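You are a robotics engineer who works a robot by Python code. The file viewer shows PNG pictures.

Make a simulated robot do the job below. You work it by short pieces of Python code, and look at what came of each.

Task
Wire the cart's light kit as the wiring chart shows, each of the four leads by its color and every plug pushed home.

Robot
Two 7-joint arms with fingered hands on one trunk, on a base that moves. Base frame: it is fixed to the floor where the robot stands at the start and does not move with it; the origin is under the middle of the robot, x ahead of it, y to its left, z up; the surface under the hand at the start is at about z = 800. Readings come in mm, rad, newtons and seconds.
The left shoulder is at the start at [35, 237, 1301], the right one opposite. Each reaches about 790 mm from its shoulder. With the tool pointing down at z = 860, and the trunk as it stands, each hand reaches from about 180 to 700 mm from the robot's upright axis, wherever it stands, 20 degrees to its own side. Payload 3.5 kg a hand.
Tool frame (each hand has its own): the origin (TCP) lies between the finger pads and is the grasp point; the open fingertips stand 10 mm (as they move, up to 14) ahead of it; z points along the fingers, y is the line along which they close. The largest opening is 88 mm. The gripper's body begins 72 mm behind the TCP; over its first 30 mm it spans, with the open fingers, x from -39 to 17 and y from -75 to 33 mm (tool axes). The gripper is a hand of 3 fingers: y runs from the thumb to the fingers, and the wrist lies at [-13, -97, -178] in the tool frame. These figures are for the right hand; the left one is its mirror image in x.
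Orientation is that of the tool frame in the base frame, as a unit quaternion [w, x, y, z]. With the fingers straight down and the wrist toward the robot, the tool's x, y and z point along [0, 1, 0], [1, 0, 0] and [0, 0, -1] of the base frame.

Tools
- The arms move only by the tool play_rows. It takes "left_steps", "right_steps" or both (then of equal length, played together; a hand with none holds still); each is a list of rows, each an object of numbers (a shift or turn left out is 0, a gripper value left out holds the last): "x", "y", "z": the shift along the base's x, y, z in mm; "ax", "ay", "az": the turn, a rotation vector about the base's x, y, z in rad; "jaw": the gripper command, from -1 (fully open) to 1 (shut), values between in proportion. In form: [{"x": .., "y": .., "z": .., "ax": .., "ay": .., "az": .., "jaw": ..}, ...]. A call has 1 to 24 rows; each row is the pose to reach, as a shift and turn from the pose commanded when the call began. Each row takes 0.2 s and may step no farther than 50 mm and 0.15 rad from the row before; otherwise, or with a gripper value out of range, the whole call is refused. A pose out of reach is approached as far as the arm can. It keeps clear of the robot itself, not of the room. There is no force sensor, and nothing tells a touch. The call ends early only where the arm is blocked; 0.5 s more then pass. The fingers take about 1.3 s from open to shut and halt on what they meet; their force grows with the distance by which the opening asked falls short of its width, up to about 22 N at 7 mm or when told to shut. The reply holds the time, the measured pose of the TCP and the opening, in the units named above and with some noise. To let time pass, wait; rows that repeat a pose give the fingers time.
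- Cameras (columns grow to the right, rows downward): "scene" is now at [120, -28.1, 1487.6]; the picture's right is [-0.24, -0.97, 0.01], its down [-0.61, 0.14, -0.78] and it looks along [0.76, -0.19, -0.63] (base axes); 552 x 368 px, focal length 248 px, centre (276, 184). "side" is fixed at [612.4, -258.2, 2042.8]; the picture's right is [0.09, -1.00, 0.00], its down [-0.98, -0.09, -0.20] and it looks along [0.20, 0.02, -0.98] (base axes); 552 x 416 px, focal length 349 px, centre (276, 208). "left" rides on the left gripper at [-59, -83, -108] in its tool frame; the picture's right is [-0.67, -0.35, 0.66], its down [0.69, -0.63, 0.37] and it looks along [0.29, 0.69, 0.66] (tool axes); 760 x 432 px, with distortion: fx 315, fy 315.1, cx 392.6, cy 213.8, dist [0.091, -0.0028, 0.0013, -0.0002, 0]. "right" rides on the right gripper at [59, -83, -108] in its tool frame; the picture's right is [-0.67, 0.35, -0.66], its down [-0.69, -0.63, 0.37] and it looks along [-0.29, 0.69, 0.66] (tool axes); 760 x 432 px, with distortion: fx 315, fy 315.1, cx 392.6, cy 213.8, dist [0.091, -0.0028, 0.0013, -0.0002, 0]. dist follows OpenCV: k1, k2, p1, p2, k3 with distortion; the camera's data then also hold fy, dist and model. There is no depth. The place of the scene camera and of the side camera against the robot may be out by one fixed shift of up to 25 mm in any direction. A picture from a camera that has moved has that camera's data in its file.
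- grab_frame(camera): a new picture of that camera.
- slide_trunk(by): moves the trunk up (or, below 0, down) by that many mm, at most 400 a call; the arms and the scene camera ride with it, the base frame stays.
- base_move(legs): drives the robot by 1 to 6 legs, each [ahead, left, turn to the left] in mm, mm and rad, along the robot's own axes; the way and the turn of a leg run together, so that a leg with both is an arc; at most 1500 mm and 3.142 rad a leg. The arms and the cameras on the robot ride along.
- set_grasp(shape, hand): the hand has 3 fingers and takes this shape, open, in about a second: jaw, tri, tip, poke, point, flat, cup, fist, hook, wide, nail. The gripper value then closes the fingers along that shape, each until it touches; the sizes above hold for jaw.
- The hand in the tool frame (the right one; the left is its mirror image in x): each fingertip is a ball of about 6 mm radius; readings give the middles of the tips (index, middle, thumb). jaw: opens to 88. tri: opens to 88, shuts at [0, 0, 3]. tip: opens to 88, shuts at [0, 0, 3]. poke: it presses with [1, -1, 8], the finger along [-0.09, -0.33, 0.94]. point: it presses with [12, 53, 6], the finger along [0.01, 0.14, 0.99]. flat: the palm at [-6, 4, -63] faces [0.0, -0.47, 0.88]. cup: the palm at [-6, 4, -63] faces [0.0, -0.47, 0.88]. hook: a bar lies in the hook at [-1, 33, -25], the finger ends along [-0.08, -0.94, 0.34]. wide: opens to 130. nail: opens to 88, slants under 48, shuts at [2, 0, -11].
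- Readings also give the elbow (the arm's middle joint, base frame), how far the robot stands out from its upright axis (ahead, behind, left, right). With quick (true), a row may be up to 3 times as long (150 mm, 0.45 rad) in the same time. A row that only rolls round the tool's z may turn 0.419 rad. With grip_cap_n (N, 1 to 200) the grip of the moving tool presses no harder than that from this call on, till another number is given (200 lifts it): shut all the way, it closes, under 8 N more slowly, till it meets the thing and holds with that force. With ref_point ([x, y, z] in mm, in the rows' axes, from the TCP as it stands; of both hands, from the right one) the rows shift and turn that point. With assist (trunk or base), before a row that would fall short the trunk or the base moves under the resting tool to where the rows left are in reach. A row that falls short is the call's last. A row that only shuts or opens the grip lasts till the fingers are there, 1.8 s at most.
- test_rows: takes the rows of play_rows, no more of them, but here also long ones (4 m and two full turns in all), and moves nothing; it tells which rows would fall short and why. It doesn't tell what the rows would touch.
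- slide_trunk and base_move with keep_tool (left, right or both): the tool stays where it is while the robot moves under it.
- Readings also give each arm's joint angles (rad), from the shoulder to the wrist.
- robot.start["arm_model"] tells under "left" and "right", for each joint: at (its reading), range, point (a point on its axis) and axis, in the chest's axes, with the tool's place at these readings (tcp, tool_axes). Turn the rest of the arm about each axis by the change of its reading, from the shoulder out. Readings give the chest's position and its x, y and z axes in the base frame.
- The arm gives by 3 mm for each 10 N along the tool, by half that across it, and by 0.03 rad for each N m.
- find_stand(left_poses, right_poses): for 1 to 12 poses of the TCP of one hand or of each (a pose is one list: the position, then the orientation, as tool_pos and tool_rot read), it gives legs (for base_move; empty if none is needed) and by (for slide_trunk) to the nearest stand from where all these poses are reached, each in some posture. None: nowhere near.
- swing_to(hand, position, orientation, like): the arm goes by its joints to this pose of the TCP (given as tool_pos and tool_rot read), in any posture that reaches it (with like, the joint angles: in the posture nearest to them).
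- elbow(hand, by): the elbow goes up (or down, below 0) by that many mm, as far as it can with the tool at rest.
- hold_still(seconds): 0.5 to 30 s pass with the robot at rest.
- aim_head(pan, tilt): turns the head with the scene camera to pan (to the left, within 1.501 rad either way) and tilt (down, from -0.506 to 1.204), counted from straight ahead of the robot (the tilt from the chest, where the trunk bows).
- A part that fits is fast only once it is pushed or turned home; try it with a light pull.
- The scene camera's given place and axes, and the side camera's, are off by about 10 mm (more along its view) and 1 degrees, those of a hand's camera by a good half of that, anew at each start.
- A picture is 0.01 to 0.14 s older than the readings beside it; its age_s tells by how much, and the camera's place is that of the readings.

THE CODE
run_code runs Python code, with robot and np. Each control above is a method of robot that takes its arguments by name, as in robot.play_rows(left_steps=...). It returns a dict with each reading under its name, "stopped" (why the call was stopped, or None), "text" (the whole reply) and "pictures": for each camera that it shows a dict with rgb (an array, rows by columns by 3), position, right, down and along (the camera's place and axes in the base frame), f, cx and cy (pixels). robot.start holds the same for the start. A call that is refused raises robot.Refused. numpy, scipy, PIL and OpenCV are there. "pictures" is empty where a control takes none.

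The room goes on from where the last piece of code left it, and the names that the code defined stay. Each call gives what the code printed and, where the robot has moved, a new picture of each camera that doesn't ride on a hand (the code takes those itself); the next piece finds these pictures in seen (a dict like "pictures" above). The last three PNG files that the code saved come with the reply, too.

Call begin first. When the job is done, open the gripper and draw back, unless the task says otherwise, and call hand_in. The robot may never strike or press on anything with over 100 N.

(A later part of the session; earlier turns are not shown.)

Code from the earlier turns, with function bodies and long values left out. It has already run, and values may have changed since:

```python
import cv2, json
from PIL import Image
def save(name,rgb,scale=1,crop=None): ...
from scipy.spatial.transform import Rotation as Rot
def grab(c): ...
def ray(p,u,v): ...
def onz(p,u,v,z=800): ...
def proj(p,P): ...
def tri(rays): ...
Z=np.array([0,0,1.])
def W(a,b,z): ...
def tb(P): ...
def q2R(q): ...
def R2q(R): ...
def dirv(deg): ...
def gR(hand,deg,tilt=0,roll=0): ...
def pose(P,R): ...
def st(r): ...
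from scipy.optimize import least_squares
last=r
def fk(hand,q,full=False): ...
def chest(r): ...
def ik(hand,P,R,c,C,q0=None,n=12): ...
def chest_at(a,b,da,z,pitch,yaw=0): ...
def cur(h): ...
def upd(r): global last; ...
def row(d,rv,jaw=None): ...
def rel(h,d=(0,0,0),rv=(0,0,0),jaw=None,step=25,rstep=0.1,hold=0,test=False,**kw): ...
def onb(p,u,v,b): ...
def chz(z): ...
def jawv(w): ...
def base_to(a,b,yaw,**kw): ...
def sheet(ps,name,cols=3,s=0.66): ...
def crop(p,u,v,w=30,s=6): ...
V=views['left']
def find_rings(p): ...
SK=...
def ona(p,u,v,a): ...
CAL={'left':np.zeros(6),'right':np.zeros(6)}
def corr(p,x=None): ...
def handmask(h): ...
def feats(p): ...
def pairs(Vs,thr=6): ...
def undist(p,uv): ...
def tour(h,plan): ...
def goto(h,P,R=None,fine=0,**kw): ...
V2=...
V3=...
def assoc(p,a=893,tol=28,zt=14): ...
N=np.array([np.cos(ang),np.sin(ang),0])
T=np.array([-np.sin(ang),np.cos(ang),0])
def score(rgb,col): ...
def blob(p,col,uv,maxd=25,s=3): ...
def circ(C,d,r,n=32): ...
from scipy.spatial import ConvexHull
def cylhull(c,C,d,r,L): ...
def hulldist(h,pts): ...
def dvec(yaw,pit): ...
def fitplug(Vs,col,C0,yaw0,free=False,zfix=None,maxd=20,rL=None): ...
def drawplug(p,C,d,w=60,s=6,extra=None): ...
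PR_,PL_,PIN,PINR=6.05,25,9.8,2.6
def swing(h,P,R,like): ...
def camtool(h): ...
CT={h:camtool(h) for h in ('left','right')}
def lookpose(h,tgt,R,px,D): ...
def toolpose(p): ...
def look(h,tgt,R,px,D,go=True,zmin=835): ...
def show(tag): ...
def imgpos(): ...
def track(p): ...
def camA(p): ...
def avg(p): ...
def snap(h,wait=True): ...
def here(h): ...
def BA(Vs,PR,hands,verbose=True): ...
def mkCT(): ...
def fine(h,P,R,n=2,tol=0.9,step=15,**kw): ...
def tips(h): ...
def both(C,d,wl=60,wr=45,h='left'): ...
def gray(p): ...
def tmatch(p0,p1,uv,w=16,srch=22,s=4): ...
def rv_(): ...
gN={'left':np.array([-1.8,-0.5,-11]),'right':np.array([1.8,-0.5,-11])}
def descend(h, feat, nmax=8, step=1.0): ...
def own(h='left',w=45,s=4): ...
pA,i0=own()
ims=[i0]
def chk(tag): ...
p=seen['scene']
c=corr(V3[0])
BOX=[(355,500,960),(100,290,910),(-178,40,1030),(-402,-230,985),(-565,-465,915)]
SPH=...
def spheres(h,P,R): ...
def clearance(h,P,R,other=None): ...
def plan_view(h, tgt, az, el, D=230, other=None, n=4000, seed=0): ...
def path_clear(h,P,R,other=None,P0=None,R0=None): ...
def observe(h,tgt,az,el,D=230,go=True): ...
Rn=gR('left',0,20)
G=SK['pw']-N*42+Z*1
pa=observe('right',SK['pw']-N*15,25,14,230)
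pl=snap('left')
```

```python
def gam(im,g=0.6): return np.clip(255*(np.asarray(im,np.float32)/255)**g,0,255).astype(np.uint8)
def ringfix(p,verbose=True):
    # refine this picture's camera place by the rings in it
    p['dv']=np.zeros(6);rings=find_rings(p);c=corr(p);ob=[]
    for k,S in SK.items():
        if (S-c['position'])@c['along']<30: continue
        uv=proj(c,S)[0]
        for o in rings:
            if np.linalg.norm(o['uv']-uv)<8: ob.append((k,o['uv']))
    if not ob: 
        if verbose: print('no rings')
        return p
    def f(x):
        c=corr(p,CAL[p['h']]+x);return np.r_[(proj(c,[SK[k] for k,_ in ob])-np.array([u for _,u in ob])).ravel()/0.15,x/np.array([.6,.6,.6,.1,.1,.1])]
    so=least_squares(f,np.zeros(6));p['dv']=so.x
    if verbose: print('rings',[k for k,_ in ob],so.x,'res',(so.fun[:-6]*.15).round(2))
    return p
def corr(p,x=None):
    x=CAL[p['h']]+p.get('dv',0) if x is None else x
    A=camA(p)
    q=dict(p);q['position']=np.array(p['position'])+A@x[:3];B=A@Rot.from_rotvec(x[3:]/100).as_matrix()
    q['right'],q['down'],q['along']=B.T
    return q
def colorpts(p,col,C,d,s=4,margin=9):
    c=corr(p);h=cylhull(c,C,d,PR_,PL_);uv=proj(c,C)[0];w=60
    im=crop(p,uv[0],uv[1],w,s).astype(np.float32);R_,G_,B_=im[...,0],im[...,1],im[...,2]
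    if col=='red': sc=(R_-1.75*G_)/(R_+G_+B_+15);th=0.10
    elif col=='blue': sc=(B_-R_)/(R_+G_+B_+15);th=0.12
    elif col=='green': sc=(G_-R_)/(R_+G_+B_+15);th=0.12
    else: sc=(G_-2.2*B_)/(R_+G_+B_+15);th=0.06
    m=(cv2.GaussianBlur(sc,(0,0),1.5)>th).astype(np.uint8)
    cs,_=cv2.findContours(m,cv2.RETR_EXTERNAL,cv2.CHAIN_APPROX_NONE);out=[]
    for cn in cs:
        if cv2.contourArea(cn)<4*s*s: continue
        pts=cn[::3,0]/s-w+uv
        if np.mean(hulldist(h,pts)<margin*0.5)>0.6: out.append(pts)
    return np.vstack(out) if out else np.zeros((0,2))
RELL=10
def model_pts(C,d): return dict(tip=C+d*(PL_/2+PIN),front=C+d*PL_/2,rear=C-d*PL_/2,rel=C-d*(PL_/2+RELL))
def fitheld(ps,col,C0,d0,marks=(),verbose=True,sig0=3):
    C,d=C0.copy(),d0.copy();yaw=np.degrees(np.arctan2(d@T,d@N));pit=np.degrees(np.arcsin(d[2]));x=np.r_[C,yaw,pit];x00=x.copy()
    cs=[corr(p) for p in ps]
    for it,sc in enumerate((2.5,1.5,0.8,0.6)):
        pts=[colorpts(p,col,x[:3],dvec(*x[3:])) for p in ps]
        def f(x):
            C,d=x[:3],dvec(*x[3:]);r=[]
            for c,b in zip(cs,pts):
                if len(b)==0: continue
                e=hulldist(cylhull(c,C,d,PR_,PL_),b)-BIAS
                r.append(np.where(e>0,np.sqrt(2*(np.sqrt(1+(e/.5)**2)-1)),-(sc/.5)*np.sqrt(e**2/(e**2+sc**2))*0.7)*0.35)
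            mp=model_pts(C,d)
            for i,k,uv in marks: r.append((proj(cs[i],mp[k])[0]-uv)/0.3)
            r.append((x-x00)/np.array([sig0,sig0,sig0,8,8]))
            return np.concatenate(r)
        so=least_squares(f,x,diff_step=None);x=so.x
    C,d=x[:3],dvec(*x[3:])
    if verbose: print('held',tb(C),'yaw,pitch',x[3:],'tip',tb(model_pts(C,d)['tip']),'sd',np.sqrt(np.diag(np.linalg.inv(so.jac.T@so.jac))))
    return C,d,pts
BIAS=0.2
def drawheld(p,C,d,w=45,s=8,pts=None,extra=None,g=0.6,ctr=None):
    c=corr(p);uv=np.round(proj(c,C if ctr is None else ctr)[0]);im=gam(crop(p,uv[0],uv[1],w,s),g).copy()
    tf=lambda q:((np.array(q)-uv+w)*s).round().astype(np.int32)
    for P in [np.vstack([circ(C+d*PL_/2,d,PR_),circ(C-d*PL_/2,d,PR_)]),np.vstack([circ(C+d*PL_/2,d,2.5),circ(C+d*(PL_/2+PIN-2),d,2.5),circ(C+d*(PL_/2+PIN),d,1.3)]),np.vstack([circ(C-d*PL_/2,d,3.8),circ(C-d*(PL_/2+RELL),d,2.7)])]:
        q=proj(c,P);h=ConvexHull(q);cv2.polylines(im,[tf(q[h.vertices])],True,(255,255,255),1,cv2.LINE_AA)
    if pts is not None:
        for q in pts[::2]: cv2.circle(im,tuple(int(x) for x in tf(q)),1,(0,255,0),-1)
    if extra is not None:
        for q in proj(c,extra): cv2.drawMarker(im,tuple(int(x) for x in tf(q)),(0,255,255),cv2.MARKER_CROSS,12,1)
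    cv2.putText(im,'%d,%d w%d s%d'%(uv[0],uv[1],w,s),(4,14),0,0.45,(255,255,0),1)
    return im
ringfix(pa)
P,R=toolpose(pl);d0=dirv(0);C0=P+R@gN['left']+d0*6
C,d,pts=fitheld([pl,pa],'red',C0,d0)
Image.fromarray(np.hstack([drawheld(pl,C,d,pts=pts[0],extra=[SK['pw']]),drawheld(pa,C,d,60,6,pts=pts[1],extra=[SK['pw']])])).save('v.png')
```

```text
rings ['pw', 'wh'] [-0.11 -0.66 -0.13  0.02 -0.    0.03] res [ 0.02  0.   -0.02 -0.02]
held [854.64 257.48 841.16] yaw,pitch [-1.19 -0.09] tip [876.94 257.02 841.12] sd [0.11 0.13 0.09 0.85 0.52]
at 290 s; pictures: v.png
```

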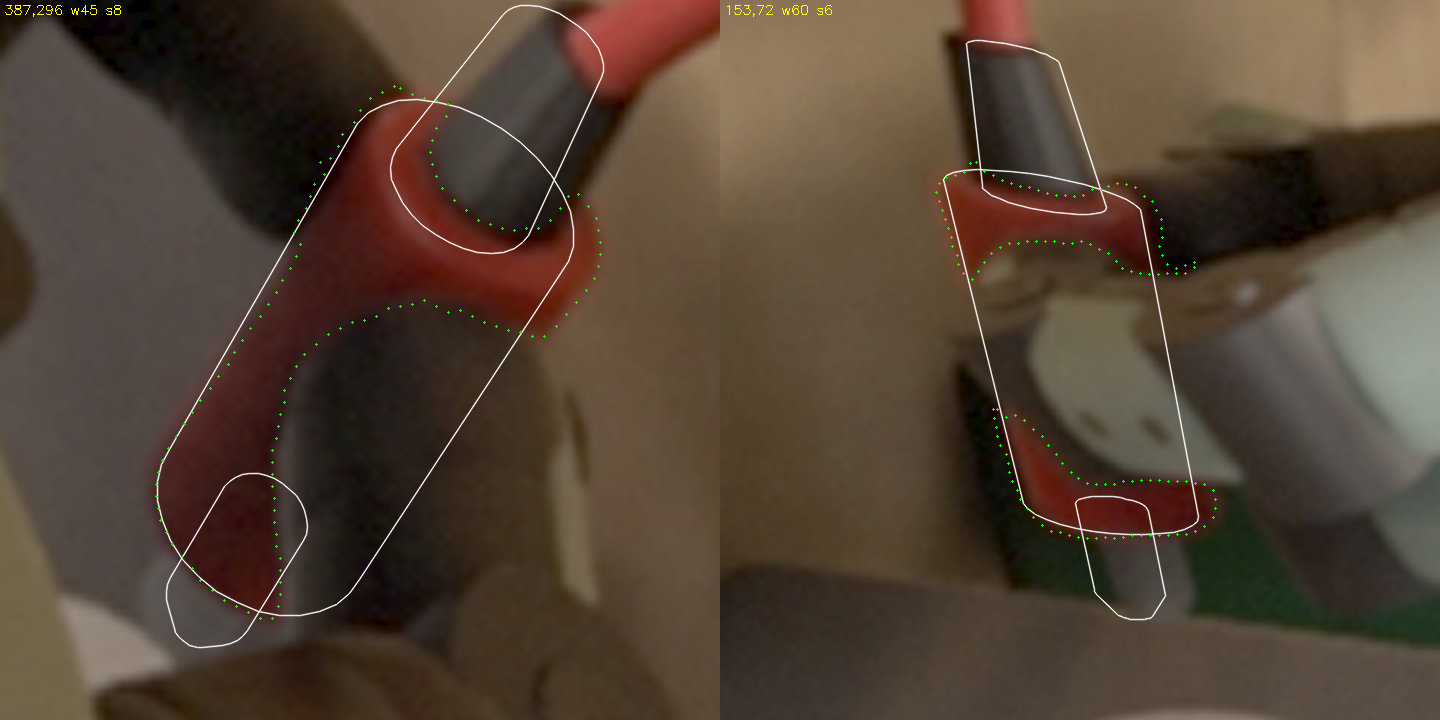

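```python
def cscore(im,col):
    R_,G_,B_=im[...,0],im[...,1],im[...,2]
    if col=='red': return R_-1.5*G_
    if col=='blue': return B_-R_
    if col=='green': return G_-R_
    return G_-1.8*B_
def colorpts(p,col,C,d,s=4,margin=9):
    c=corr(p);h=cylhull(c,C,d,PR_,PL_);uv=proj(c,C)[0];w=60
    im=crop(p,uv[0],uv[1],w,s).astype(np.float32);sc=cv2.GaussianBlur(cscore(im,col),(0,0),1.5)
    k=cv2.getStructuringElement(cv2.MORPH_ELLIPSE,(6*s+1,6*s+1));mx=cv2.dilate(sc,k);mn=cv2.erode(sc,k)
    m=((sc>0.5*(mx+mn))&(mx-mn>14)&(sc>3))|((mx-mn<=14)&(sc>12))|(mn>14)
    cs,_=cv2.findContours(m.astype(np.uint8),cv2.RETR_EXTERNAL,cv2.CHAIN_APPROX_NONE);out=[]
    for cn in cs:
        if cv2.contourArea(cn)<4*s*s: continue
        pts=cn[::3,0]/s-w+uv
        if np.mean(hulldist(h,pts)<margin*0.5)>0.6: out.append(pts)
    return np.vstack(out) if out else np.zeros((0,2))
def fitheld(ps,col,C0,d0,marks=(),verbose=True,sig0=3,scales=(2.5,1.5,0.8,0.6)):
    C,d=C0.copy(),d0.copy();yaw=np.degrees(np.arctan2(d@T,d@N));pit=np.degrees(np.arcsin(d[2]));x=np.r_[C,yaw,pit];x00=x.copy()
    cs=[corr(p) for p in ps]
    for it,sc in enumerate(scales):
        pts=[colorpts(p,col,x[:3],dvec(*x[3:])) for p in ps]
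        def f(x):
            C,d=x[:3],dvec(*x[3:]);r=[]
            for c,b in zip(cs,pts):
                if len(b)==0: continue
                e=hulldist(cylhull(c,C,d,PR_,PL_),b)-BIAS
                r.append(np.where(e>0,np.sqrt(2*(np.sqrt(1+(e/.5)**2)-1)),-(sc/.5)*np.sqrt(e**2/(e**2+sc**2))*0.7)*0.35)
            mp=model_pts(C,d)
            for i,k,uv in marks:
                if k=='axis':
                    a,b=proj(cs[i],[mp['rel'],mp['tip']]);t=(b-a)/np.linalg.norm(b-a);e=np.array(uv)-a;r.append([(e[0]*t[1]-e[1]*t[0])/0.25])
                else: r.append((proj(cs[i],mp[k])[0]-uv)/0.4)
            r.append((x-x00)/np.array([sig0,sig0,sig0,10,10]))
            return np.concatenate(r)
        so=least_squares(f,x,diff_step=None);x=so.x
    C,d=x[:3],dvec(*x[3:])
    if verbose: print('held',tb(C),'yaw,pitch',x[3:],'tip',tb(model_pts(C,d)['tip']),'sd',np.sqrt(np.diag(np.linalg.inv(so.jac.T@so.jac))))
    return C,d,pts
BIAS=0.0;PR_=6.2
def px(cx,cy,w,s,x,y): return np.array([cx-w+(x%720)/s,cy-w+(y%720)/s])
marks=[(1,'axis',px(153,72,60,6,1150,580)),(1,'axis',px(153,72,60,6,997,50))]
C,d,pts=fitheld([pl,pa],'red',C,dvec(0,6),marks)
C2,d2,pts2=fitheld([pl,pa],'red',C,dvec(0,3))
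Image.fromarray(np.hstack([drawheld(pl,C,d,pts=pts[0],extra=[SK['pw']]),drawheld(pa,C,d,60,6,pts=pts[1],extra=[SK['pw']])])).save('v.png')
```

```text
held [854.64 257.7  841.5 ] yaw,pitch [-3.75  4.32] tip [876.83 256.25 843.18] sd [0.12 0.15 0.08 0.97 0.35]
held [854.68 257.83 841.22] yaw,pitch [-2.7   3.44] tip [876.92 256.78 842.55] sd [0.13 0.14 0.09 0.9  0.55]
at 290 s; pictures: v.png
```

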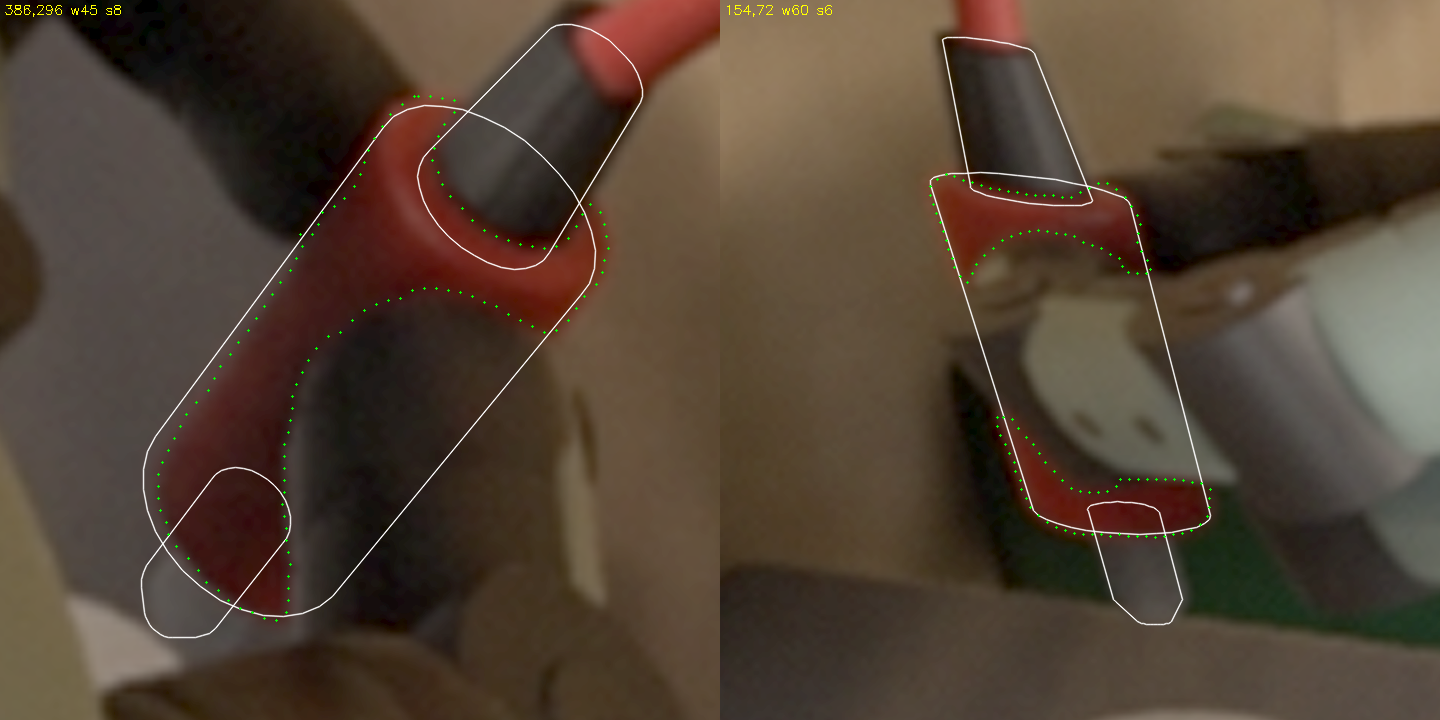

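```python
def align(h,key,C,d,gap,rot=True,step=6):
    tip=model_pts(C,d)['tip'];P,R=here(h)
    rv=np.zeros(3)
    if rot:
        ax=np.cross(d,N);rv=ax/np.linalg.norm(ax)*np.arcsin(np.linalg.norm(ax))
    Q=Rot.from_rotvec(rv).as_matrix();want=SK[key]-N*gap
    Pn=want+Q@(P-tip)
    print('clear',round(clearance(h,Pn+N*(gap+PIN),Q@R),1),'move',tb(Pn-P),np.degrees(tb(rv)))
    rel(h,Pn-P,rv,step=step,rstep=0.04,hold=2)
    dn=Q@d;return want-dn*(PL_/2+PIN),dn
def measure(h,col,key,C,d,marks=(),fit=True,name='v.png',obs=True):
    global pl,pa
    o_='left' if h=='right' else 'right'
    pl=snap(h);pa=ringfix(snap(o_,False),False);ringfix(pl,False)
    pts=[None,None]
    if fit: C,d,pts=fitheld([pl,pa],col,C,d,marks)
    print('tip-socket',tb(model_pts(C,d)['tip']-SK[key]),'w',last[h+'_grip_width'],'tool',tb(toolpose(pl)[0]))
    Image.fromarray(np.hstack([drawheld(pl,C,d,pts=pts[0],extra=[SK[key]]),drawheld(pa,C,d,45,8,pts=pts[1],extra=[SK[key]],ctr=C+d*8)])).save(name)
    return C,d
C,d=align('left','pw',C,d,4)
C,d=measure('left','red','pw',C,d)
```

```text
clear -7.1 move [ 9.21 -2.62  3.65] [0.   4.33 3.74]
held [863.25 255.22 844.19] yaw,pitch [ 2.16 -0.81] tip [885.53 256.06 843.87] sd [0.14 0.13 0.09 0.73 0.55]
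tip-socket [-4.9   0.91 -1.2 ] w 4.4 tool [862.48 252.85 839.01]
at 292 s; pictures: scene, side, v.png
```

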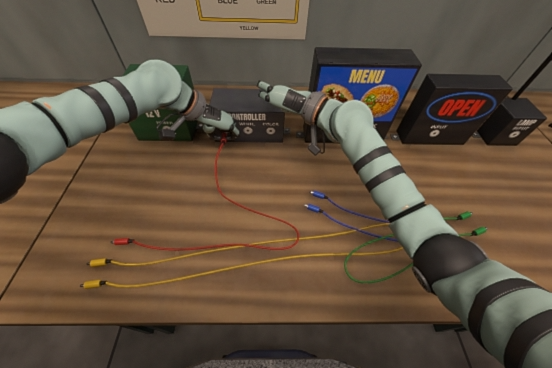

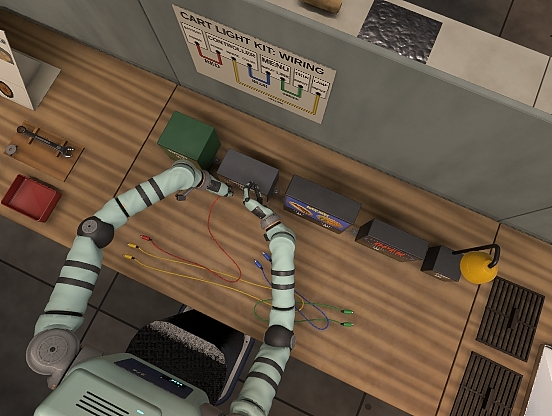

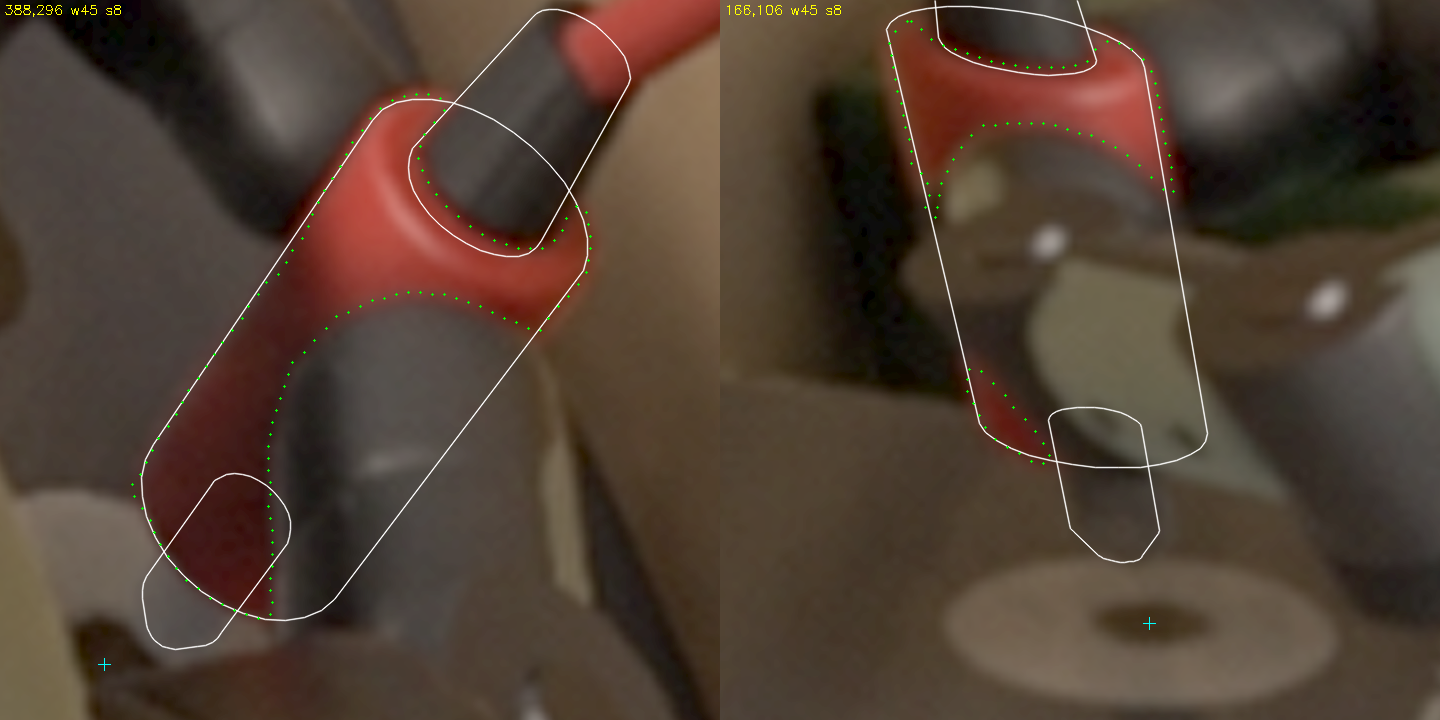

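```python
mv=-0.7*T+0.9*Z+2*N
rel('left',mv,step=3,hold=1);rel('left',6*N,step=2,hold=2)
C,d=measure('left','red','pw',C+mv+6*N,d)
```

```text
held [870.3  254.33 844.85] yaw,pitch [ 3.02 -0.15] tip [892.57 255.51 844.79] sd [0.13 0.12 0.08 0.7  0.52]
tip-socket [ 2.14  0.36 -0.28] w 4.3 tool [869.94 252.01 840.12]
at 294 s; pictures: scene, side, v.png
```

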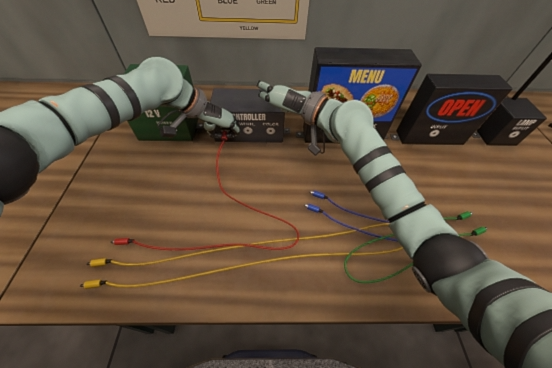

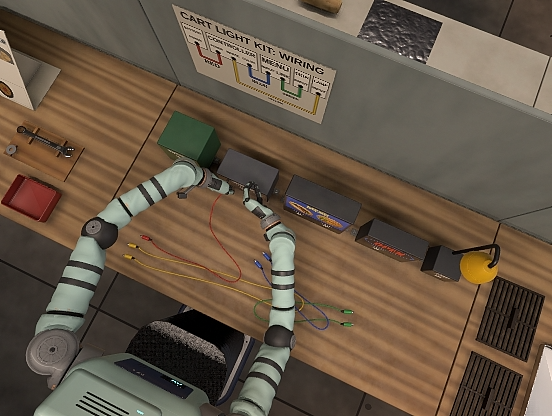

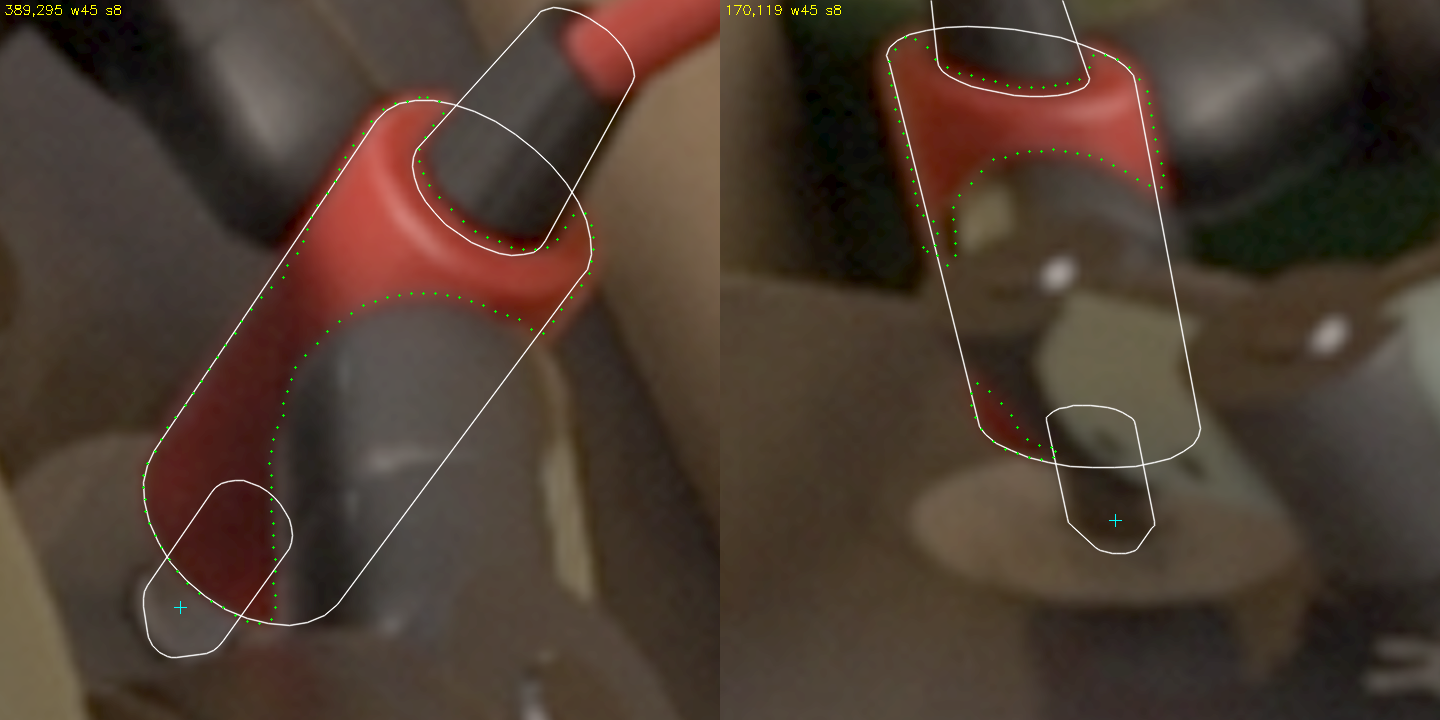

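```python
rel('left',5*N,step=1.5,hold=2)
C,d=measure('left','red','pw',C+4*N,d)
save('r.png',gam(pa['rgb']),3,(60,0,360,260))
```

```text
held [872.13 253.3  843.97] yaw,pitch [4.24 1.3 ] tip [894.37 254.95 844.48] sd [0.15 0.14 0.1  0.82 0.65]
tip-socket [ 3.94 -0.2  -0.59] w 4.3 tool [874.25 250.06 839.27]
at 296 s; pictures: scene, side, v.png, r.png
```

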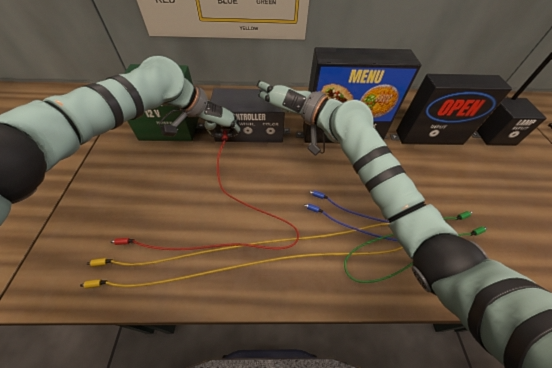

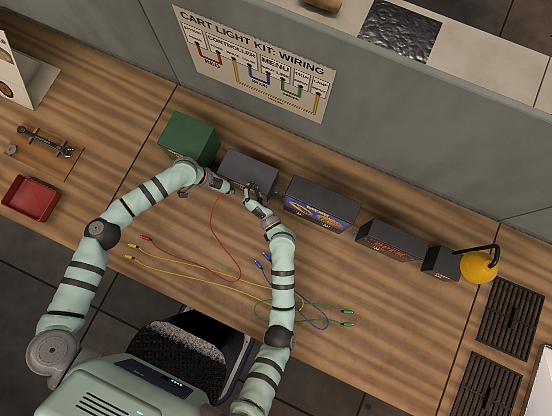

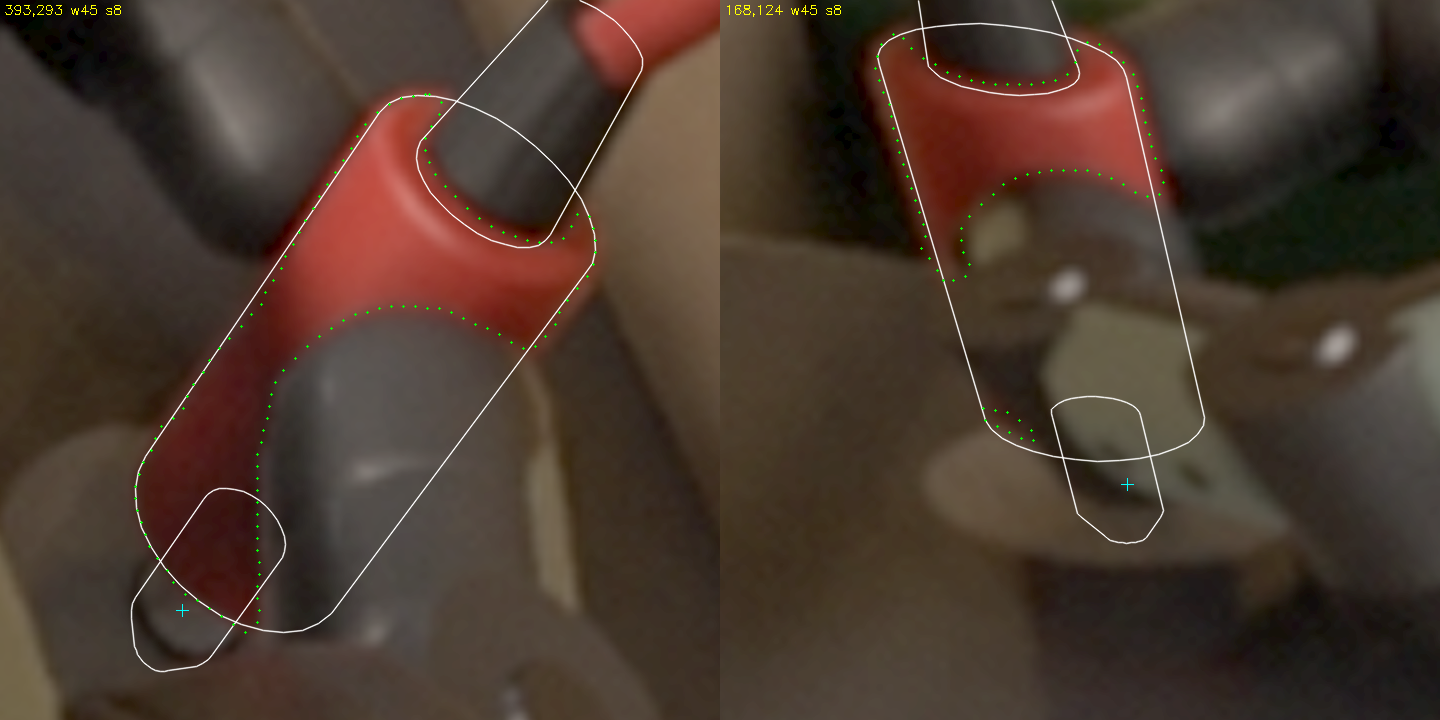

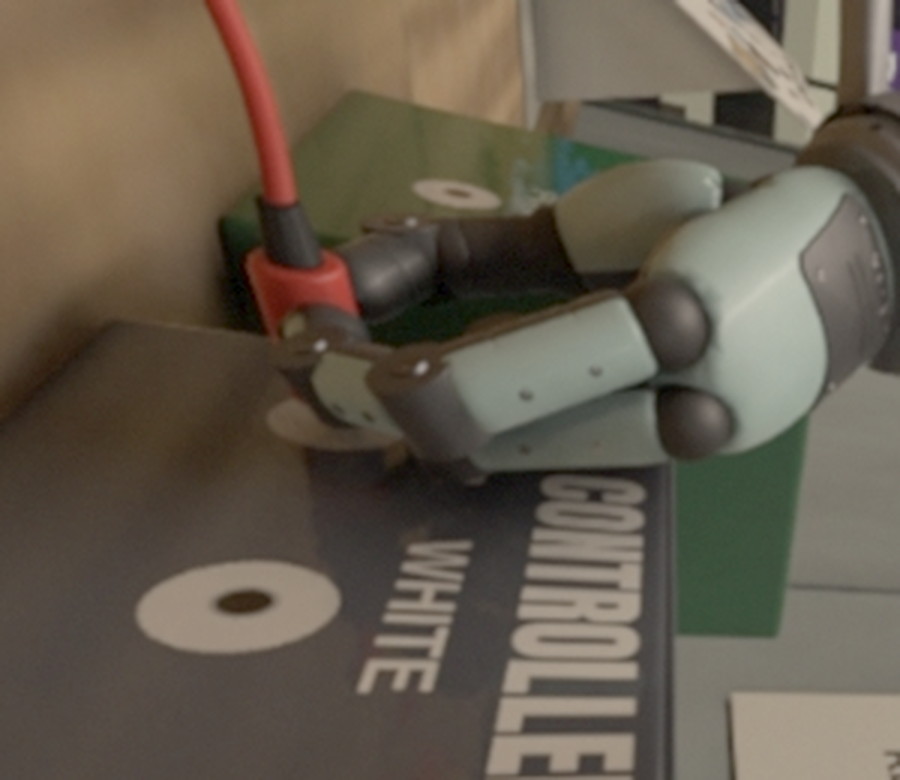

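```python
def pivot(h,G,rv,d=(0,0,0),**kw):
    P,R=here(h);return rel(h,d,rv,ref_point=[float(x) for x in G-P],**kw)
Gp=C-d*5+Z*2
pivot('left',Gp,-T*np.radians(7)-Z*np.radians(3),1.8*T+0.7*Z,rstep=0.025,hold=2)
C,d=measure('left','red','pw',C,d,name='v0.png')
rel('left',3*N,step=1.5,hold=2)
C,d=measure('left','red','pw',C+2*N,d)
save('r.png',gam(pa['rgb']),3,(60,0,360,260))
```

```text
held [872.44 254.89 844.69] yaw,pitch [1.75 0.36] tip [894.73 255.57 844.83] sd [0.15 0.13 0.07 0.78 0.51]
tip-socket [ 4.3   0.42 -0.24] w 4.3 tool [874.79 252.24 841.62]
held [873.27 254.36 845.14] yaw,pitch [ 1.98 -0.45] tip [895.56 255.13 844.96] sd [0.15 0.14 0.08 0.82 0.52]
tip-socket [ 5.13 -0.02 -0.11] w 4.3 tool [876.34 251.59 842.15]
at 300 s; pictures: scene, side, v0.png, v.png, r.png
```

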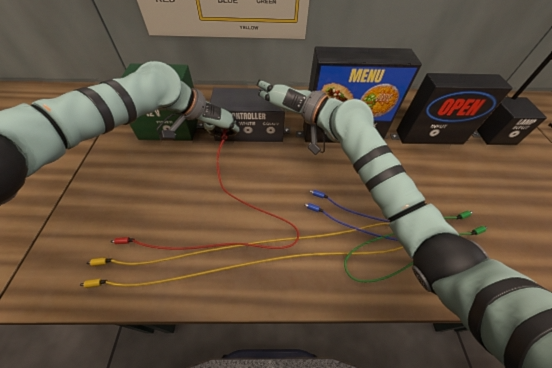

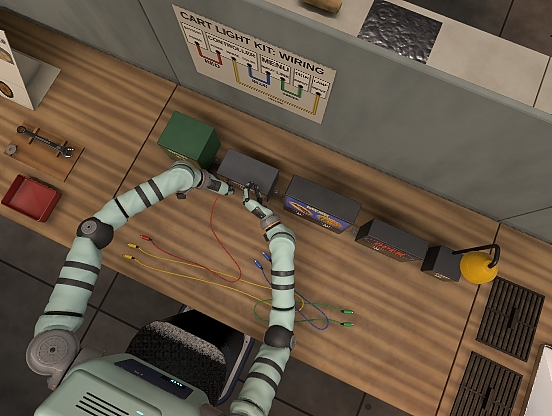

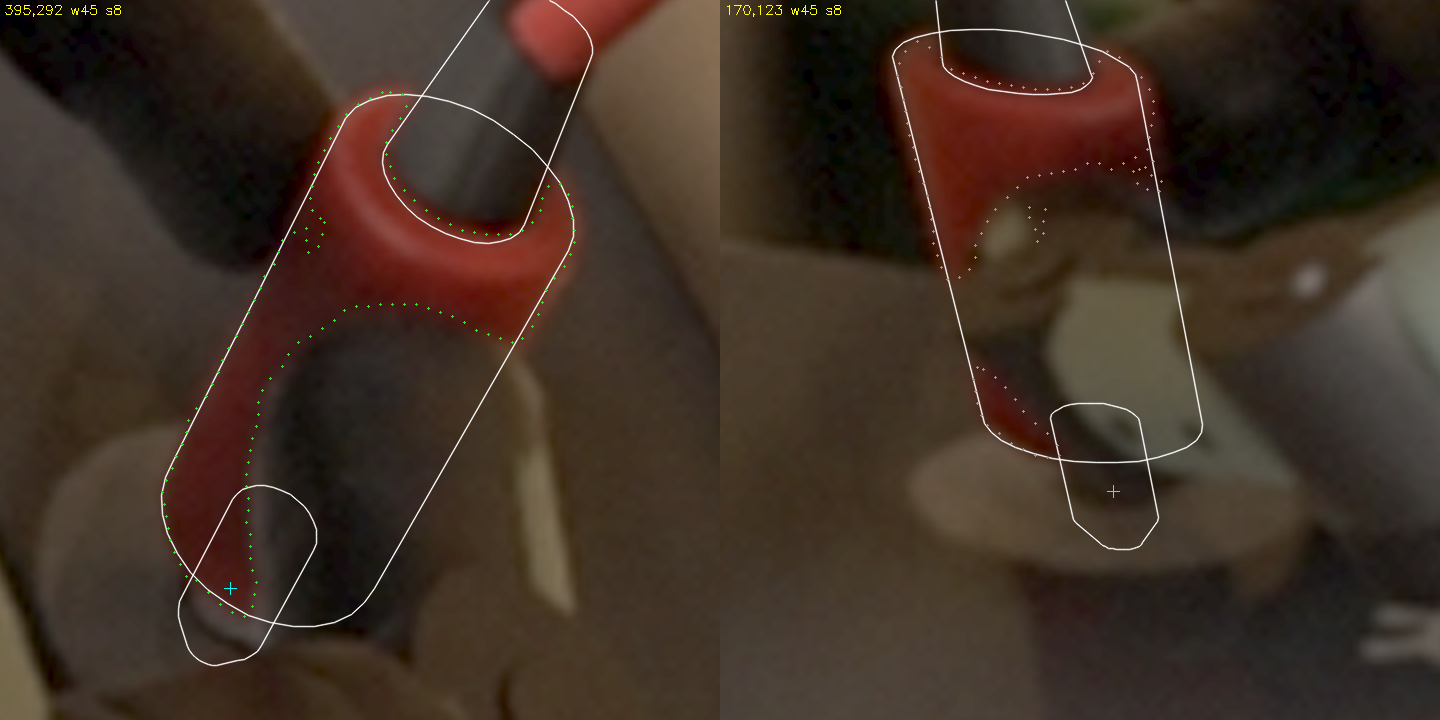

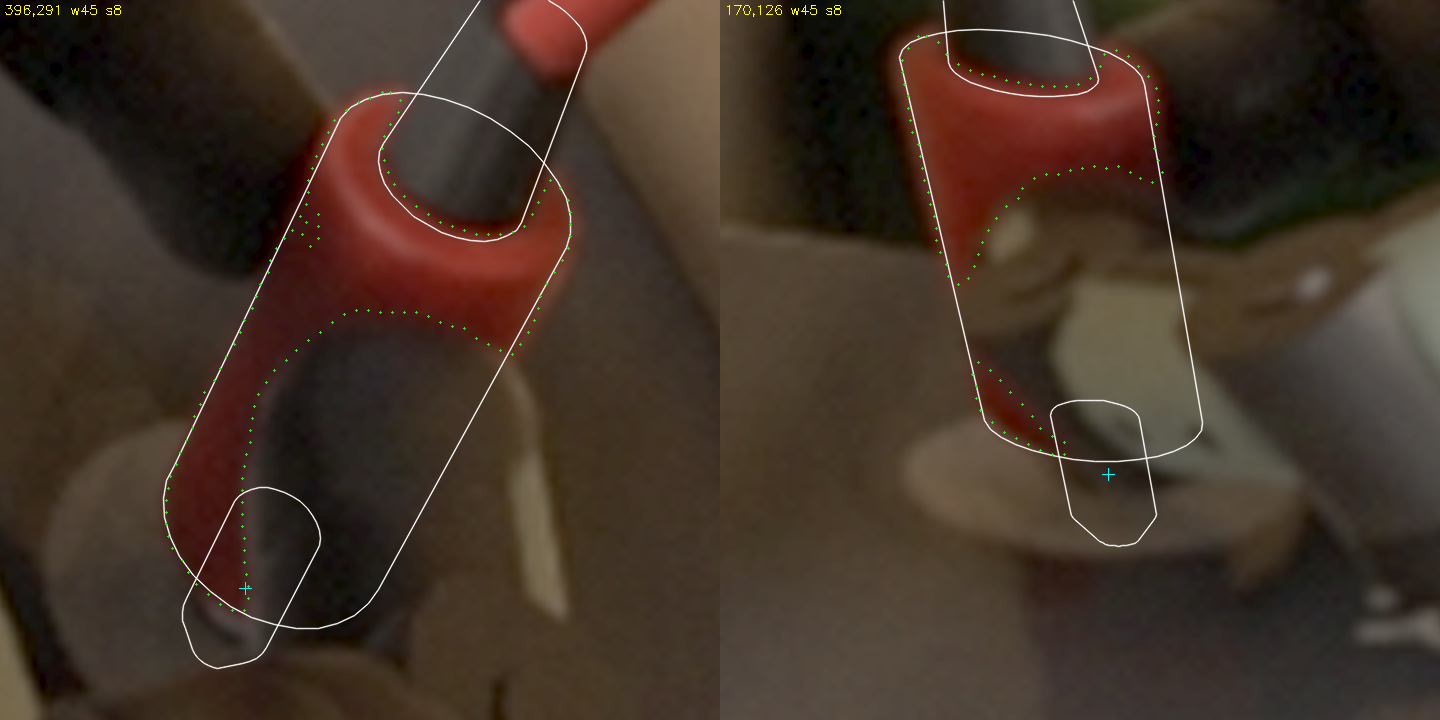

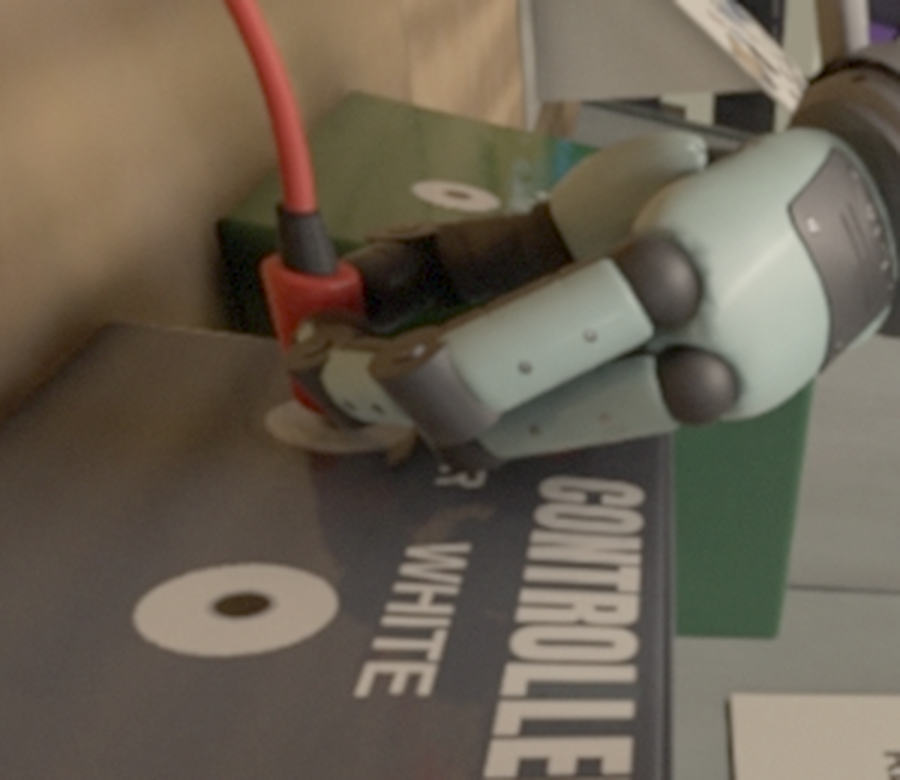

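```python
Gp=C-d*4+Z*2
pivot('left',Gp,-T*np.radians(8),0.6*T,rstep=0.025,hold=2)
C,d=measure('left','red','pw',C,d,name='v0.png')
rel('left',4*N,step=1.5,hold=2)
C,d=measure('left','red','pw',C+2*N,d)
save('r.png',gam(pa['rgb']),3,(60,0,360,260))
```

```text
held [873.77 256.35 844.24] yaw,pitch [-3.1   1.68] tip [896.03 255.14 844.9 ] sd [0.2  0.15 0.09 1.08 0.7 ]
tip-socket [ 5.61 -0.01 -0.17] w 4.3 tool [878.03 253.48 843.17]
held [873.77 256.25 844.45] yaw,pitch [-2.29  1.09] tip [896.05 255.36 844.88] sd [0.19 0.14 0.08 1.04 0.57]
tip-socket [ 5.62  0.21 -0.19] w 4.9 tool [879.86 253.16 844.41]
at 304 s; pictures: scene, side, v0.png, v.png, r.png
```

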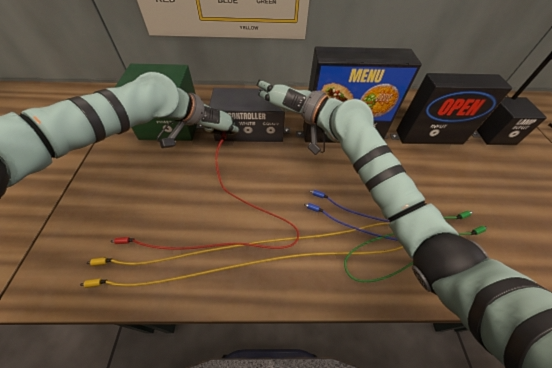

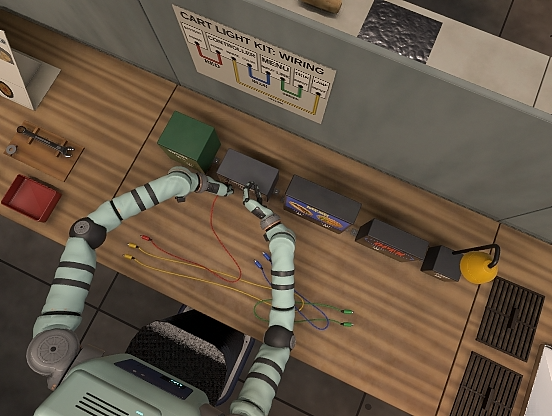

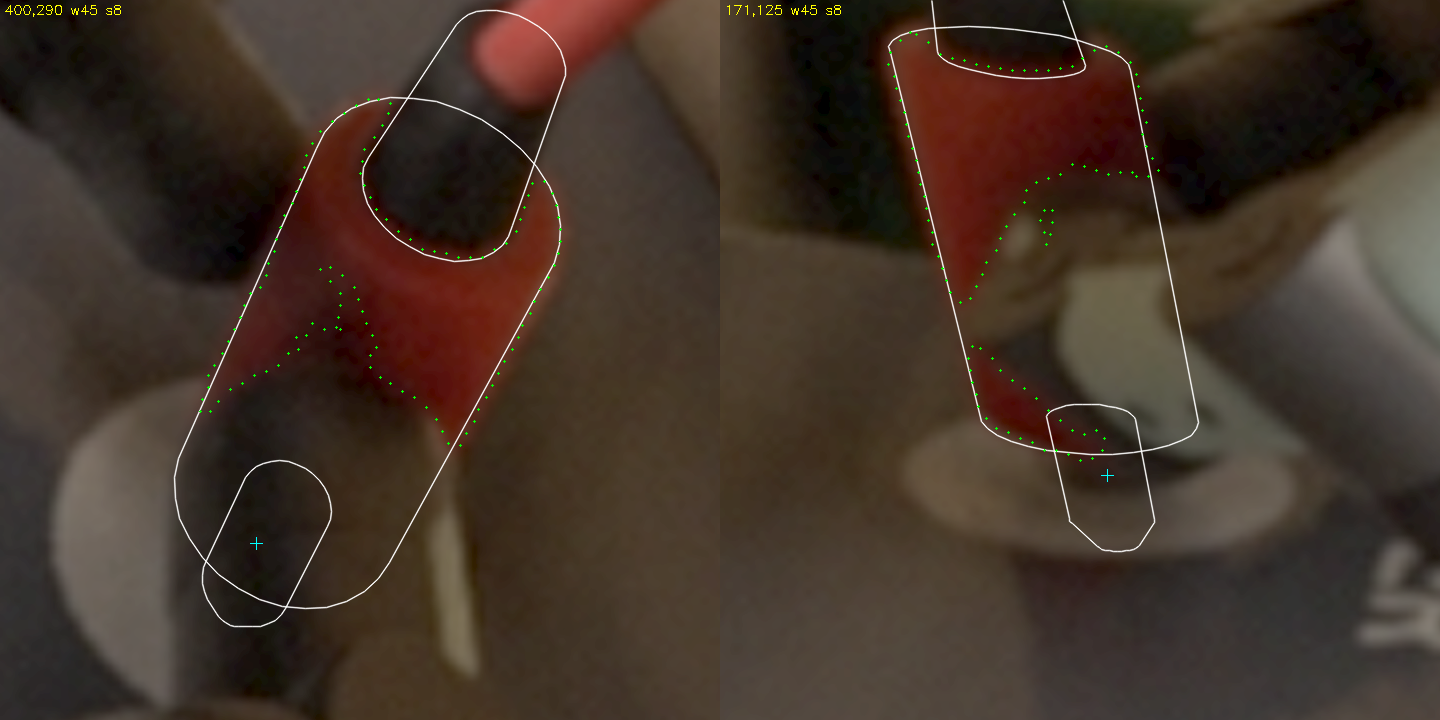

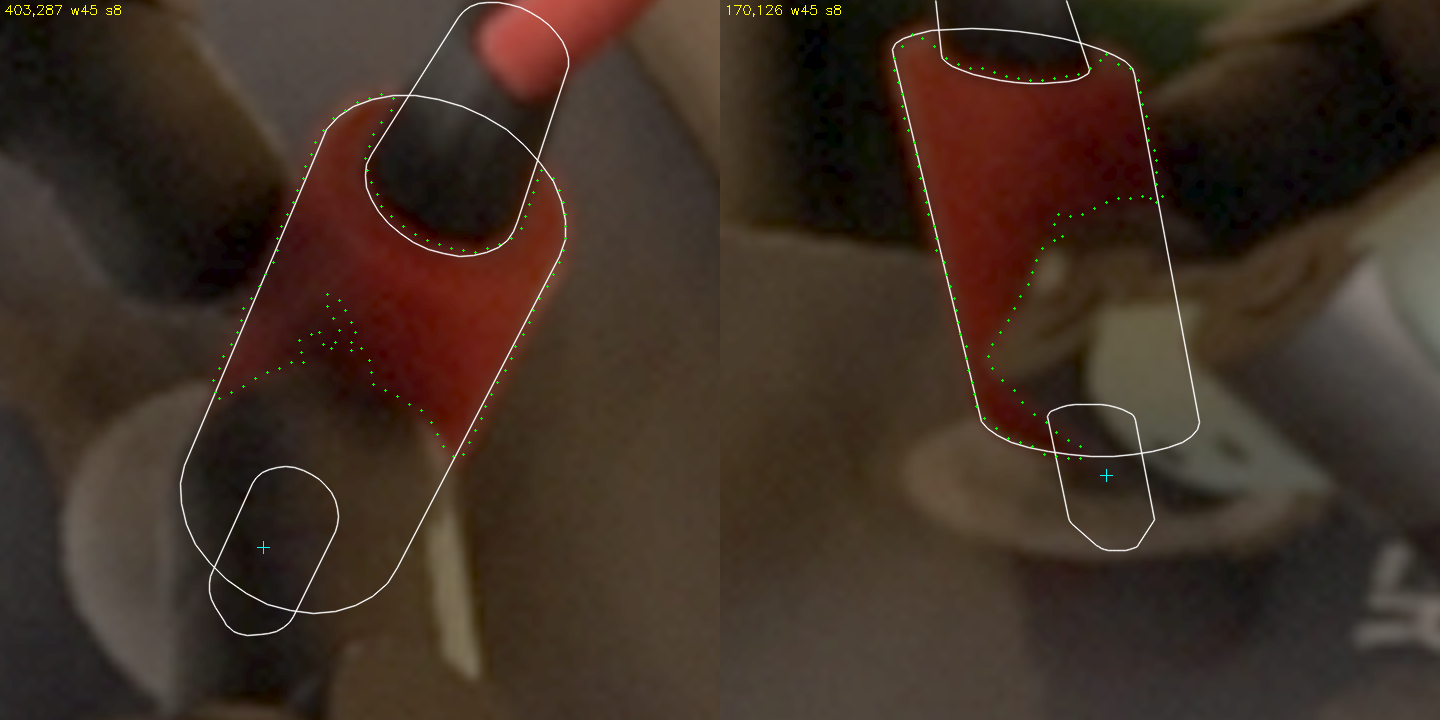

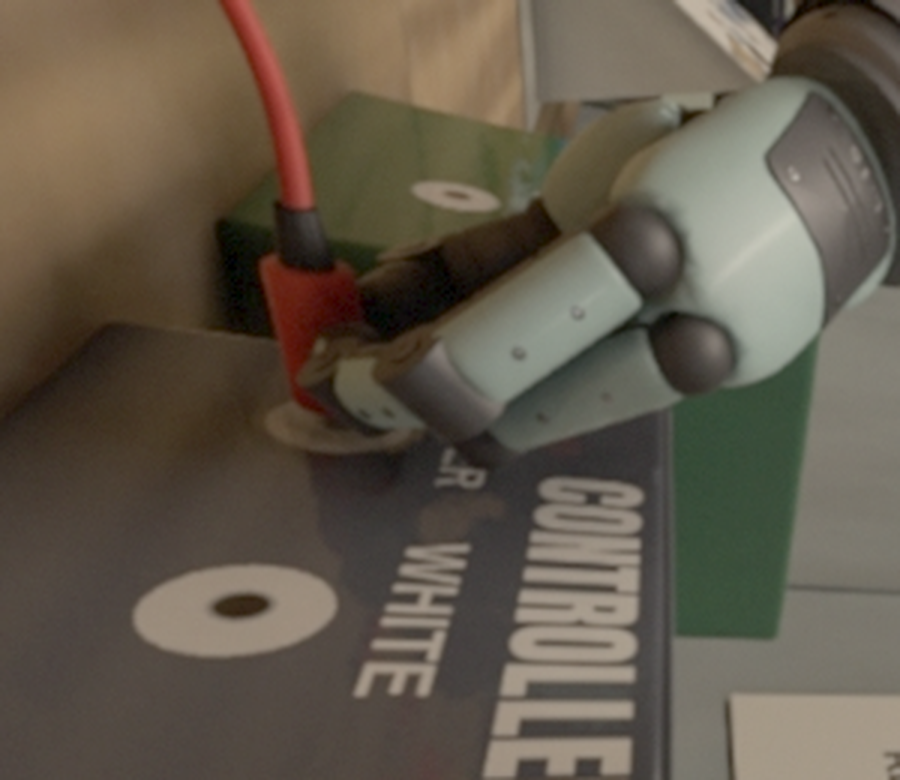

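```python
rel('left',-2*N,hold=1)
rel('left',jaw=jawv(26));rel('left',jaw=jawv(26),hold=2)
rel('left',-10*N+4*Z,step=6,hold=2)
C,d=measure('left','red','pw',C,d)
save('r.png',gam(pa['rgb']),3,(60,0,360,260))
```

```text
held [873.98 256.28 843.72] yaw,pitch [-2.   3.2] tip [896.23 255.51 844.97] sd [0.16 0.12 0.08 0.92 0.62]
tip-socket [ 5.8   0.36 -0.1 ] w 25.5 tool [870.97 254.13 846.95]
at 308 s; pictures: scene, side, v.png, r.png
```

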